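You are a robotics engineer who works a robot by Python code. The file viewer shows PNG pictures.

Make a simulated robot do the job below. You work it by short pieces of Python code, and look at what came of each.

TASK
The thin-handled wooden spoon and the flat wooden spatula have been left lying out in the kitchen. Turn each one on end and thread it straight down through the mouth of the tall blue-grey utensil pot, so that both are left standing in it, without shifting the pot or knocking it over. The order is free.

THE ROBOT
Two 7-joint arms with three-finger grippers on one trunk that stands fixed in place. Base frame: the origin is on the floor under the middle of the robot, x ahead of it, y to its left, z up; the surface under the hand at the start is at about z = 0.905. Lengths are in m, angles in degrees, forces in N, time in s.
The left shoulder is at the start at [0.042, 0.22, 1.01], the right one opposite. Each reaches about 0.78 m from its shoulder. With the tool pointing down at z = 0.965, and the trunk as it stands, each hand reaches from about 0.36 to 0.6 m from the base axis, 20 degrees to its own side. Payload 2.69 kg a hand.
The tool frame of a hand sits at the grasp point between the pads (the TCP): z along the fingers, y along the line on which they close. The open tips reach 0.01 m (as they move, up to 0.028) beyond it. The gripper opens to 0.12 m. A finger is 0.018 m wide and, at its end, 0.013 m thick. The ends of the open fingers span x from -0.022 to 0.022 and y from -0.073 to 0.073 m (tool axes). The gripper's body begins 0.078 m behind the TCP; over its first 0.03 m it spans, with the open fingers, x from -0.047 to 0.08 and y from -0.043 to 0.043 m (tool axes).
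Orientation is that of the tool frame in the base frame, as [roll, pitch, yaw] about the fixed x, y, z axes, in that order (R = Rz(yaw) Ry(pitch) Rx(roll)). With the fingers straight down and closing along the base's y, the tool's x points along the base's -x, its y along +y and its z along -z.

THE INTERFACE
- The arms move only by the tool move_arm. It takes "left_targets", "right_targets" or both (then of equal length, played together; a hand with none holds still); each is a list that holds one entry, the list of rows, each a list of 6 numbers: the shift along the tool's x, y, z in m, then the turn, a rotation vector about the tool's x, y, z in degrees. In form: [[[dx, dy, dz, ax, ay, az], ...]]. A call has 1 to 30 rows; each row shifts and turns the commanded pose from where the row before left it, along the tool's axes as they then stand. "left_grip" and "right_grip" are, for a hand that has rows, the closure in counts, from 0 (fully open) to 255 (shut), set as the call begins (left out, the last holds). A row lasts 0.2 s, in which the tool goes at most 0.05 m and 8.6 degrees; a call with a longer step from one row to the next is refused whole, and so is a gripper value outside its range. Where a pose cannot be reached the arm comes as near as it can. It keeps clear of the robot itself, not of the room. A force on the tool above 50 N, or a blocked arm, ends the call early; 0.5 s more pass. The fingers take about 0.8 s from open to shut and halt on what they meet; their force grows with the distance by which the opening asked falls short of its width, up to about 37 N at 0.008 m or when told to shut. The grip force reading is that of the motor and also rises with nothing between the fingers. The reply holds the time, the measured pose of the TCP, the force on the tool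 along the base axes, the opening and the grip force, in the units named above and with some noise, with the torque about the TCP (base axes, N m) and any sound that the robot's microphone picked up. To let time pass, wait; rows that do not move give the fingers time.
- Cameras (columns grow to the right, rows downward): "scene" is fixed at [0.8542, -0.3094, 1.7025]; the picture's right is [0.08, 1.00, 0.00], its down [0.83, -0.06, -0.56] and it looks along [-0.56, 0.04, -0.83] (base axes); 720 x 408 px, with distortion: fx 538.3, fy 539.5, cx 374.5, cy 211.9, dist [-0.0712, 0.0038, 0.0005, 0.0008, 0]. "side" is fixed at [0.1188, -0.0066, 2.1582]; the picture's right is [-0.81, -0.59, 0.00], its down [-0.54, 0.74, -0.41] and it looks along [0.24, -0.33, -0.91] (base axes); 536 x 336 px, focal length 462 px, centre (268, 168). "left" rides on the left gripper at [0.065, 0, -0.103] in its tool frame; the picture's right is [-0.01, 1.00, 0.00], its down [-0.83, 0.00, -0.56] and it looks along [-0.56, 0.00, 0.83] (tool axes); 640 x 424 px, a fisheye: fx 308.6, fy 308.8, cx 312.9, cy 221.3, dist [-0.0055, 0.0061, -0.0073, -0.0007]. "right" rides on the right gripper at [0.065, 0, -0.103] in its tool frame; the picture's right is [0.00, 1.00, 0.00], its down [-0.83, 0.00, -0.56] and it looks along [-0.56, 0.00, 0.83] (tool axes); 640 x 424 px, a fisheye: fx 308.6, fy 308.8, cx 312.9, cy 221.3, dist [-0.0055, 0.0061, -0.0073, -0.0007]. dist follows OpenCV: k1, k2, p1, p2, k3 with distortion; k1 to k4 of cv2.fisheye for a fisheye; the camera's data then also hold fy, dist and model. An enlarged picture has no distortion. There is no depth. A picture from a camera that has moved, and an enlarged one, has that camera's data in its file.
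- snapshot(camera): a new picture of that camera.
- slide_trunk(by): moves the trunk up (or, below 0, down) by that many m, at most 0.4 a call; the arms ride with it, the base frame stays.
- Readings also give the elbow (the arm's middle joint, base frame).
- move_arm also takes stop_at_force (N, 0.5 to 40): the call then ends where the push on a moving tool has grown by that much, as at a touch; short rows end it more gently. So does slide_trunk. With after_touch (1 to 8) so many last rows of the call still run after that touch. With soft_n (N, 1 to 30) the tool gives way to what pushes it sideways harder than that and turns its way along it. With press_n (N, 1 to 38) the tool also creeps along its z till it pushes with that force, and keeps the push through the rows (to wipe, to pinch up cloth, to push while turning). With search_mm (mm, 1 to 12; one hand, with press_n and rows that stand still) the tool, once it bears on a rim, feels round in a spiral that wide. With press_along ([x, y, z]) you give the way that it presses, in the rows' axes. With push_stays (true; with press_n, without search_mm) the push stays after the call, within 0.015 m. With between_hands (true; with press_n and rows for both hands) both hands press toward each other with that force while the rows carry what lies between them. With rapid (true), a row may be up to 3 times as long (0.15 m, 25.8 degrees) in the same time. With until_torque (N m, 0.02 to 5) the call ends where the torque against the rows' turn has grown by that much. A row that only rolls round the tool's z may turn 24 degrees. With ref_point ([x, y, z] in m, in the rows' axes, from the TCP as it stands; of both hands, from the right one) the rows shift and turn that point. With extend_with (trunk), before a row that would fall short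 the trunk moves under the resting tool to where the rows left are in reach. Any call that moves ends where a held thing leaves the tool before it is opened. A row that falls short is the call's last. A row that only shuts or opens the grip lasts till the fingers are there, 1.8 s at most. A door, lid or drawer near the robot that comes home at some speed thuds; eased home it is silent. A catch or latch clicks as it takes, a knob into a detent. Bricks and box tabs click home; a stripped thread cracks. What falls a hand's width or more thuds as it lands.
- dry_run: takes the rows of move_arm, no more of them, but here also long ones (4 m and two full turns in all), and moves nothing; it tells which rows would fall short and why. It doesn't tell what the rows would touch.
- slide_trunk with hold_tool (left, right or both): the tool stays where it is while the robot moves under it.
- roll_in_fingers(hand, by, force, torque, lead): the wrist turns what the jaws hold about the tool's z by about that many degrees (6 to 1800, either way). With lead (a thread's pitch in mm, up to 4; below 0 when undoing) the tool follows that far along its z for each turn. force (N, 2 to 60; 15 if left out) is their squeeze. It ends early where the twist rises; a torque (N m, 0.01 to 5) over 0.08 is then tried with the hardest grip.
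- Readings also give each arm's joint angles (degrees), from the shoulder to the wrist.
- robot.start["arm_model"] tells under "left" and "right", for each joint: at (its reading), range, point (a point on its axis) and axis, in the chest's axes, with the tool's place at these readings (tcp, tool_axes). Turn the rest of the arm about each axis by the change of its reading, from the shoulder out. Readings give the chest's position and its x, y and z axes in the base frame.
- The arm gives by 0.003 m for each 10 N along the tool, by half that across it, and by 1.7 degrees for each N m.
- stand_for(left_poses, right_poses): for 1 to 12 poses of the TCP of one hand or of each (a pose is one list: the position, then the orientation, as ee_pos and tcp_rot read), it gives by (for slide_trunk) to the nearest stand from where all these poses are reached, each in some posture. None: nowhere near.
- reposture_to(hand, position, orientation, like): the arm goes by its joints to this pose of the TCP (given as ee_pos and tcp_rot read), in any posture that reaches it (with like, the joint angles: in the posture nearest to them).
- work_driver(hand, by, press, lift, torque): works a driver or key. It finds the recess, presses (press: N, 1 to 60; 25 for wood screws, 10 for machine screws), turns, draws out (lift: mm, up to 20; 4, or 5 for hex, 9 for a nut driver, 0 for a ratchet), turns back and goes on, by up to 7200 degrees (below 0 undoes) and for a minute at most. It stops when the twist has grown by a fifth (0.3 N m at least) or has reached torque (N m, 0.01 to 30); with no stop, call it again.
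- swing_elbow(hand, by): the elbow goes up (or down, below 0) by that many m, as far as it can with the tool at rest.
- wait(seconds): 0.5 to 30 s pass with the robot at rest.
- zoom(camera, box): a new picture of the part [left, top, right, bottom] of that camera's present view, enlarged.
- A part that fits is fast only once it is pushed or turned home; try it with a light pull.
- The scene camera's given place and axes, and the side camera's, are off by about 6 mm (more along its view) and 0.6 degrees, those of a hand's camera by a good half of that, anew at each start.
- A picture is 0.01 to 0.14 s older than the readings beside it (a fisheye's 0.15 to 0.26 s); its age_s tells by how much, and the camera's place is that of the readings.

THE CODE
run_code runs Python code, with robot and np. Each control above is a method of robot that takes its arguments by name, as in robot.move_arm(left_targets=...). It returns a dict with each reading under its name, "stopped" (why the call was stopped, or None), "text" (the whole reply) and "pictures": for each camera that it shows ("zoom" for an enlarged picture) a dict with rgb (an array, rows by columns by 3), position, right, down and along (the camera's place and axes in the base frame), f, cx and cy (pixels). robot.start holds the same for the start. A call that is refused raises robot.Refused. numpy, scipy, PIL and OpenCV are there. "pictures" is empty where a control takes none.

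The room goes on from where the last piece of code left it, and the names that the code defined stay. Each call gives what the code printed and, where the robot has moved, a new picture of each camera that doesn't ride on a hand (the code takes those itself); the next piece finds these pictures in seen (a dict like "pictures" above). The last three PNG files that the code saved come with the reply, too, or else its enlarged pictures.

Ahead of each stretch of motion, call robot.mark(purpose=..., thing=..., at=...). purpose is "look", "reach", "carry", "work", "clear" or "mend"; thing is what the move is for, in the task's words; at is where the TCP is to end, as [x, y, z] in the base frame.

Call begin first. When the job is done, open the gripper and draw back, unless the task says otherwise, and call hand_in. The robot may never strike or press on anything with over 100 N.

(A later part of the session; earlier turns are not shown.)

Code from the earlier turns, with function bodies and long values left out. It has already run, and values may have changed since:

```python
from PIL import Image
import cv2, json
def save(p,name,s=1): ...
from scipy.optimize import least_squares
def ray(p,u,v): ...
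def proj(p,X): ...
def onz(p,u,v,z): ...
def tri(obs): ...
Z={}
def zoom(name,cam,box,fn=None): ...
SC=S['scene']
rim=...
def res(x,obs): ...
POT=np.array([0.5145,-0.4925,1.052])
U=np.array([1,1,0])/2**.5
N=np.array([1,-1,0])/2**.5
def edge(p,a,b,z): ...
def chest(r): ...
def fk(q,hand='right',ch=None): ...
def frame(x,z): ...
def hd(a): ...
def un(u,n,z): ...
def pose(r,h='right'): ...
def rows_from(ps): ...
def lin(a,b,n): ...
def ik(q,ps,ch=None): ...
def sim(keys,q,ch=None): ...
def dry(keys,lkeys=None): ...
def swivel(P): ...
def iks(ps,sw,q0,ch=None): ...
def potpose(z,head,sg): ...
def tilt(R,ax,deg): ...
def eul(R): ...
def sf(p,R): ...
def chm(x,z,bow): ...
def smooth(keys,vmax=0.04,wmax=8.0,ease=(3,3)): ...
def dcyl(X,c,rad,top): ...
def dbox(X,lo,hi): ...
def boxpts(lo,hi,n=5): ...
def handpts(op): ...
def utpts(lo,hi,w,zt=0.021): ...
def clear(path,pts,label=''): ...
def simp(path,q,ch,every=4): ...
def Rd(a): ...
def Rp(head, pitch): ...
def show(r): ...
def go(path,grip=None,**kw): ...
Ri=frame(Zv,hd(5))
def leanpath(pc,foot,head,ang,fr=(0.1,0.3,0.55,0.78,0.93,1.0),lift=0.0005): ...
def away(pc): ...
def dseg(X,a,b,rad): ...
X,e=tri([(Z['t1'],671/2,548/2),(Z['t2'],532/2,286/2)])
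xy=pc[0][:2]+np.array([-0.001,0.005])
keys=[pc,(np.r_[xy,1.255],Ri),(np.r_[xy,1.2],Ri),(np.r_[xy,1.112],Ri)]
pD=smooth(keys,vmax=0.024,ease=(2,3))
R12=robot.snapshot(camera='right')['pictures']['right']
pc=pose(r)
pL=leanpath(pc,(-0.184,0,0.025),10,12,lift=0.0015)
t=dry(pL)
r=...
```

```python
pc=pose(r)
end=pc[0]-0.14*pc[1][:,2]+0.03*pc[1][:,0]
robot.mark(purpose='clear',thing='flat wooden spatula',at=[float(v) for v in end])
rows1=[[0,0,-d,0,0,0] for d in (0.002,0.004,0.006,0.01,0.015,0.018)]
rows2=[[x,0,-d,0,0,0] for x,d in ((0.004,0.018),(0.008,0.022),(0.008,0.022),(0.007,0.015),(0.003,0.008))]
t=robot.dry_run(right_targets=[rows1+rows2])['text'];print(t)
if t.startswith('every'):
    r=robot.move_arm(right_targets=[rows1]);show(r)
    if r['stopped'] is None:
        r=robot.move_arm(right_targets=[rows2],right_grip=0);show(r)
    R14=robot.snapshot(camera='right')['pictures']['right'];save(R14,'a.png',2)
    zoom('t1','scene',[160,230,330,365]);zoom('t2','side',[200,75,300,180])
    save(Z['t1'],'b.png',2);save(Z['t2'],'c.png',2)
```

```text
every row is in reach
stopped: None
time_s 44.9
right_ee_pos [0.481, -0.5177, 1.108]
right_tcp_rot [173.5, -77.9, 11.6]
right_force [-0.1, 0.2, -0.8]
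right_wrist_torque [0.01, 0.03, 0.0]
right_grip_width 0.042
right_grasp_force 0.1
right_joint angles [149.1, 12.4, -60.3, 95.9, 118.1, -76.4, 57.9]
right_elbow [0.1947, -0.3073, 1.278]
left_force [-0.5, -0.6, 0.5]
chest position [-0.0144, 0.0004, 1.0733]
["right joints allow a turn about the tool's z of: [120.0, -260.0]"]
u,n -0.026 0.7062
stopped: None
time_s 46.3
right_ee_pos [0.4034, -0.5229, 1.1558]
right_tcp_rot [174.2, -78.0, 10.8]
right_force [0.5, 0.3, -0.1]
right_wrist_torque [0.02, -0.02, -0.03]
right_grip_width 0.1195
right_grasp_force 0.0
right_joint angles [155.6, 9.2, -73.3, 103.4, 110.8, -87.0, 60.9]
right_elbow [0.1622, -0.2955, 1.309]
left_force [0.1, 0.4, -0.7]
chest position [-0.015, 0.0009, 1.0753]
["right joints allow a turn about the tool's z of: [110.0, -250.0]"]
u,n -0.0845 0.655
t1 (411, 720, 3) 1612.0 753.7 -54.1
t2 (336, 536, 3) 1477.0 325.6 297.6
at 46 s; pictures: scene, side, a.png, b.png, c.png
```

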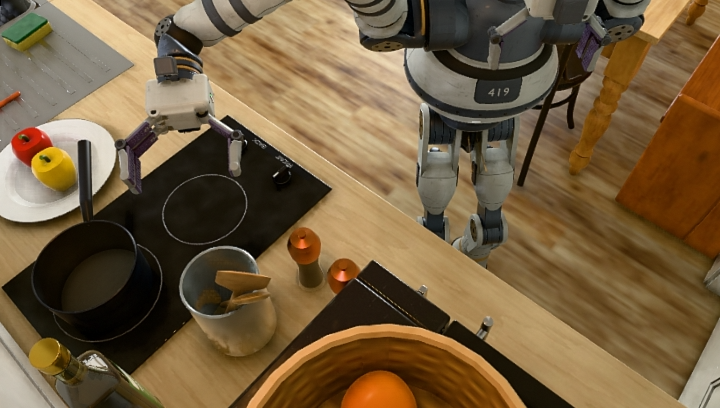

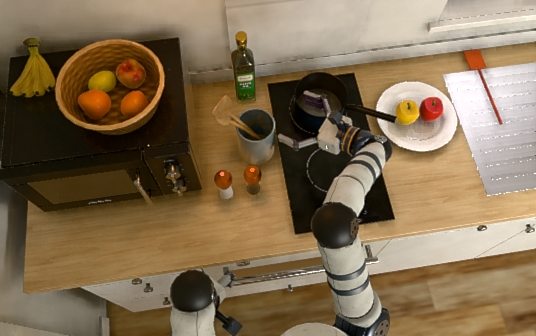

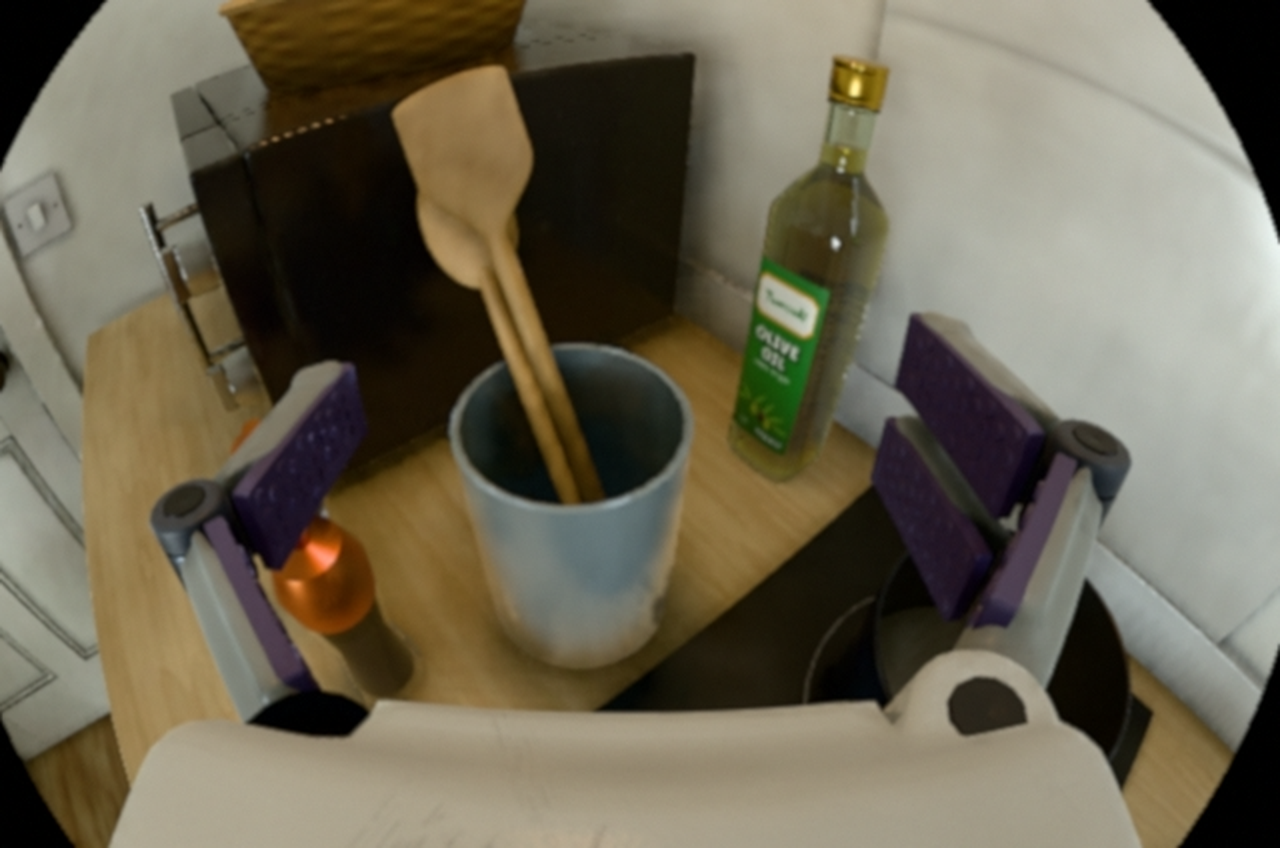

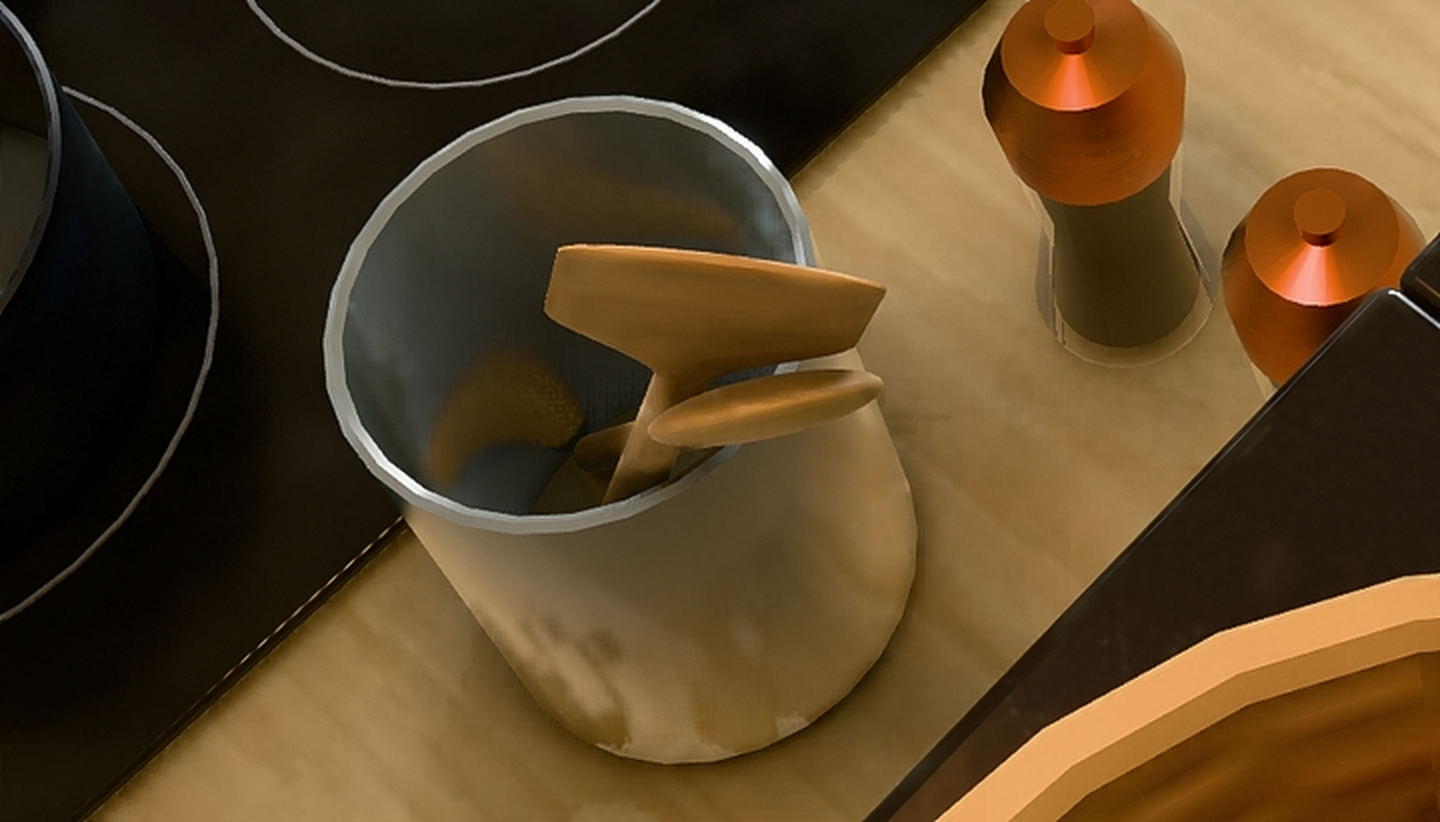

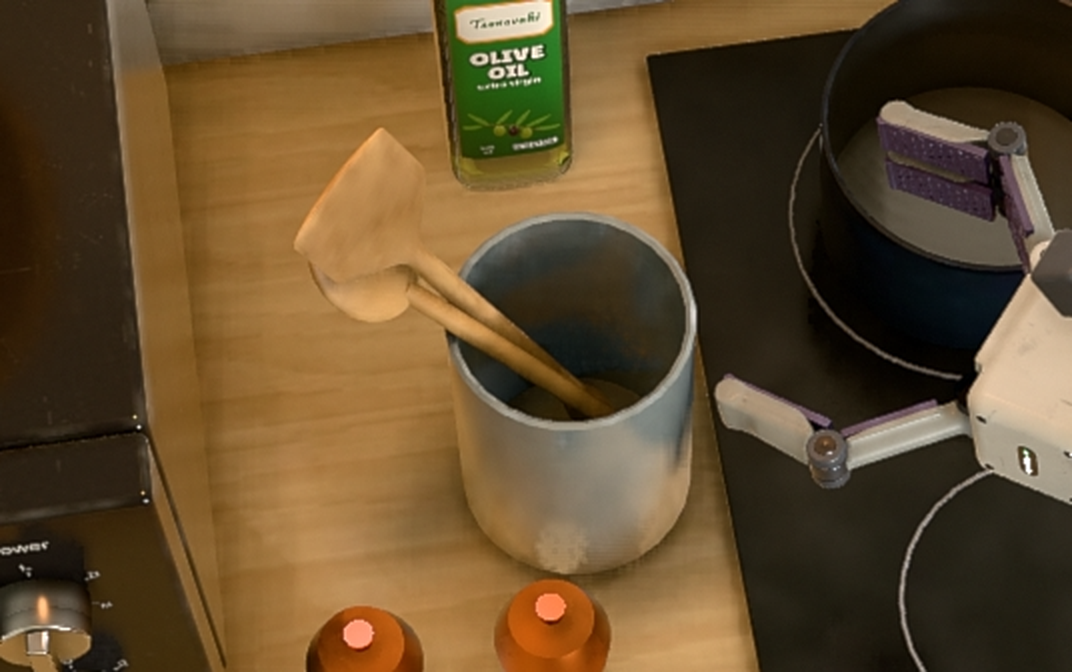

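```python
r=robot.wait(seconds=2)
zoom('e1','scene',[160,230,330,365])
a=cv2.GaussianBlur(Z['t1']['rgb'],(5,5),0).astype(int);b=cv2.GaussianBlur(Z['e1']['rgb'],(5,5),0).astype(int)
print('changed px',(np.abs(a-b).max(2)>25).sum())
Image.fromarray(np.vstack([Z['sc_pot']['rgb'],Z['t1']['rgb'],Z['e1']['rgb']])).save('a.png')
c1,_=tri([(Z['t1'],558/2,247/2),(Z['t2'],381/2,128/2),(R14,505/2,67/2)]);c2,_=tri([(Z['t1'],886/2,289/2),(Z['t2'],294/2,247/2),(R14,392/2,110/2)])
nk,_=tri([(Z['t2'],417/2,260/2),(R14,497/2,238/2)])
d=(c1+c2)/2-nk;print(c1,c2,nk,'spatula lean',np.degrees(np.arccos(d[2]/np.linalg.norm(d))))
E=robot.snapshot(camera='scene')['pictures']['scene']
Image.fromarray(np.vstack([SC['rgb'],E['rgb']])).save('b.png')
```

```text
e1 (411, 720, 3) 1612.0 753.7 -54.1
changed px 0
[ 0.5755 -0.456   1.1914] [ 0.578  -0.4011  1.1736] [ 0.5606 -0.4498  1.1149] spatula lean 21.517451242810754
at 48 s; pictures: scene, side, a.png, b.png
```

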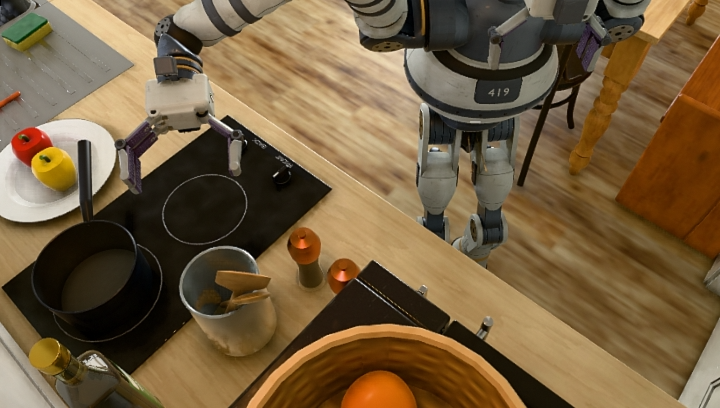

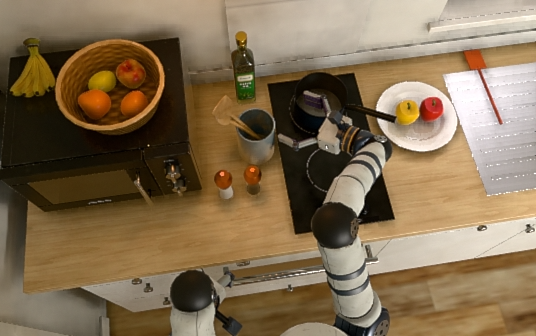

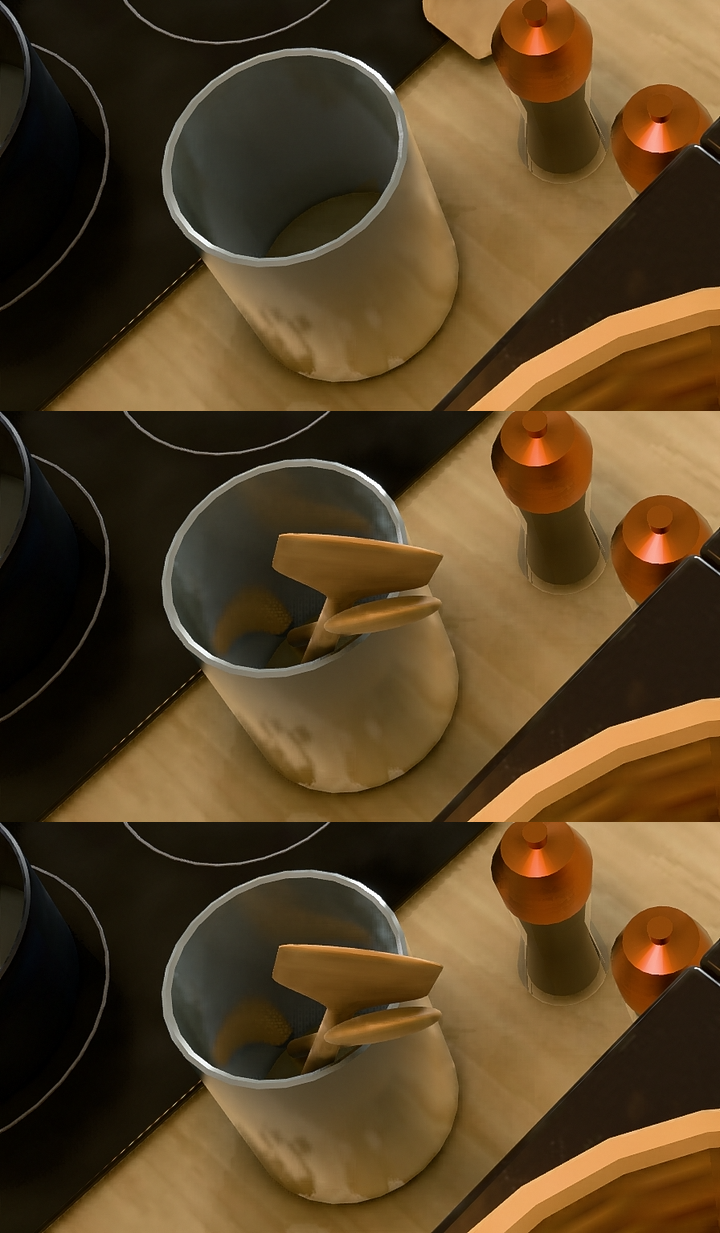

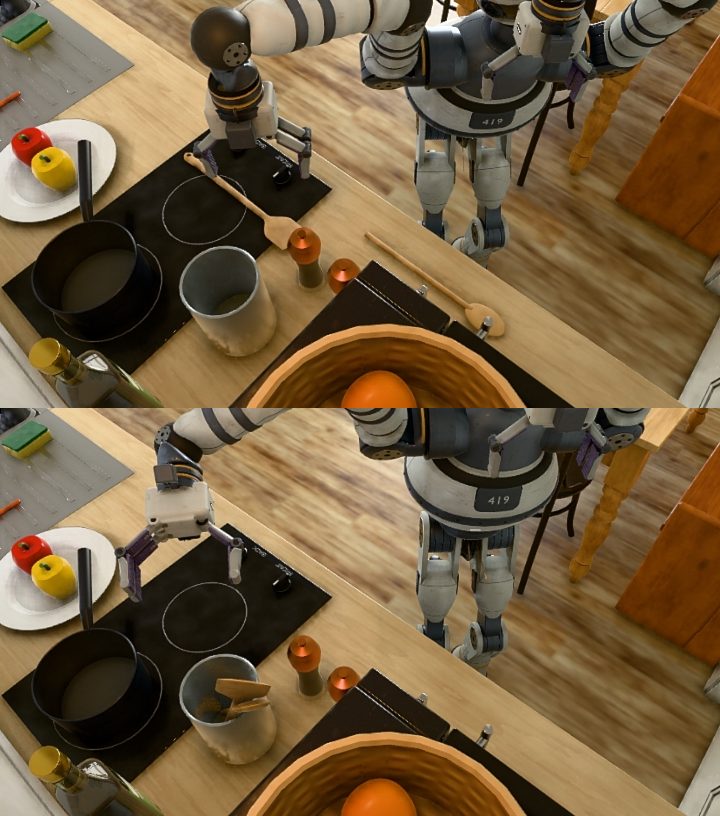

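Request:
hand_in()

```text
Handed in.
```

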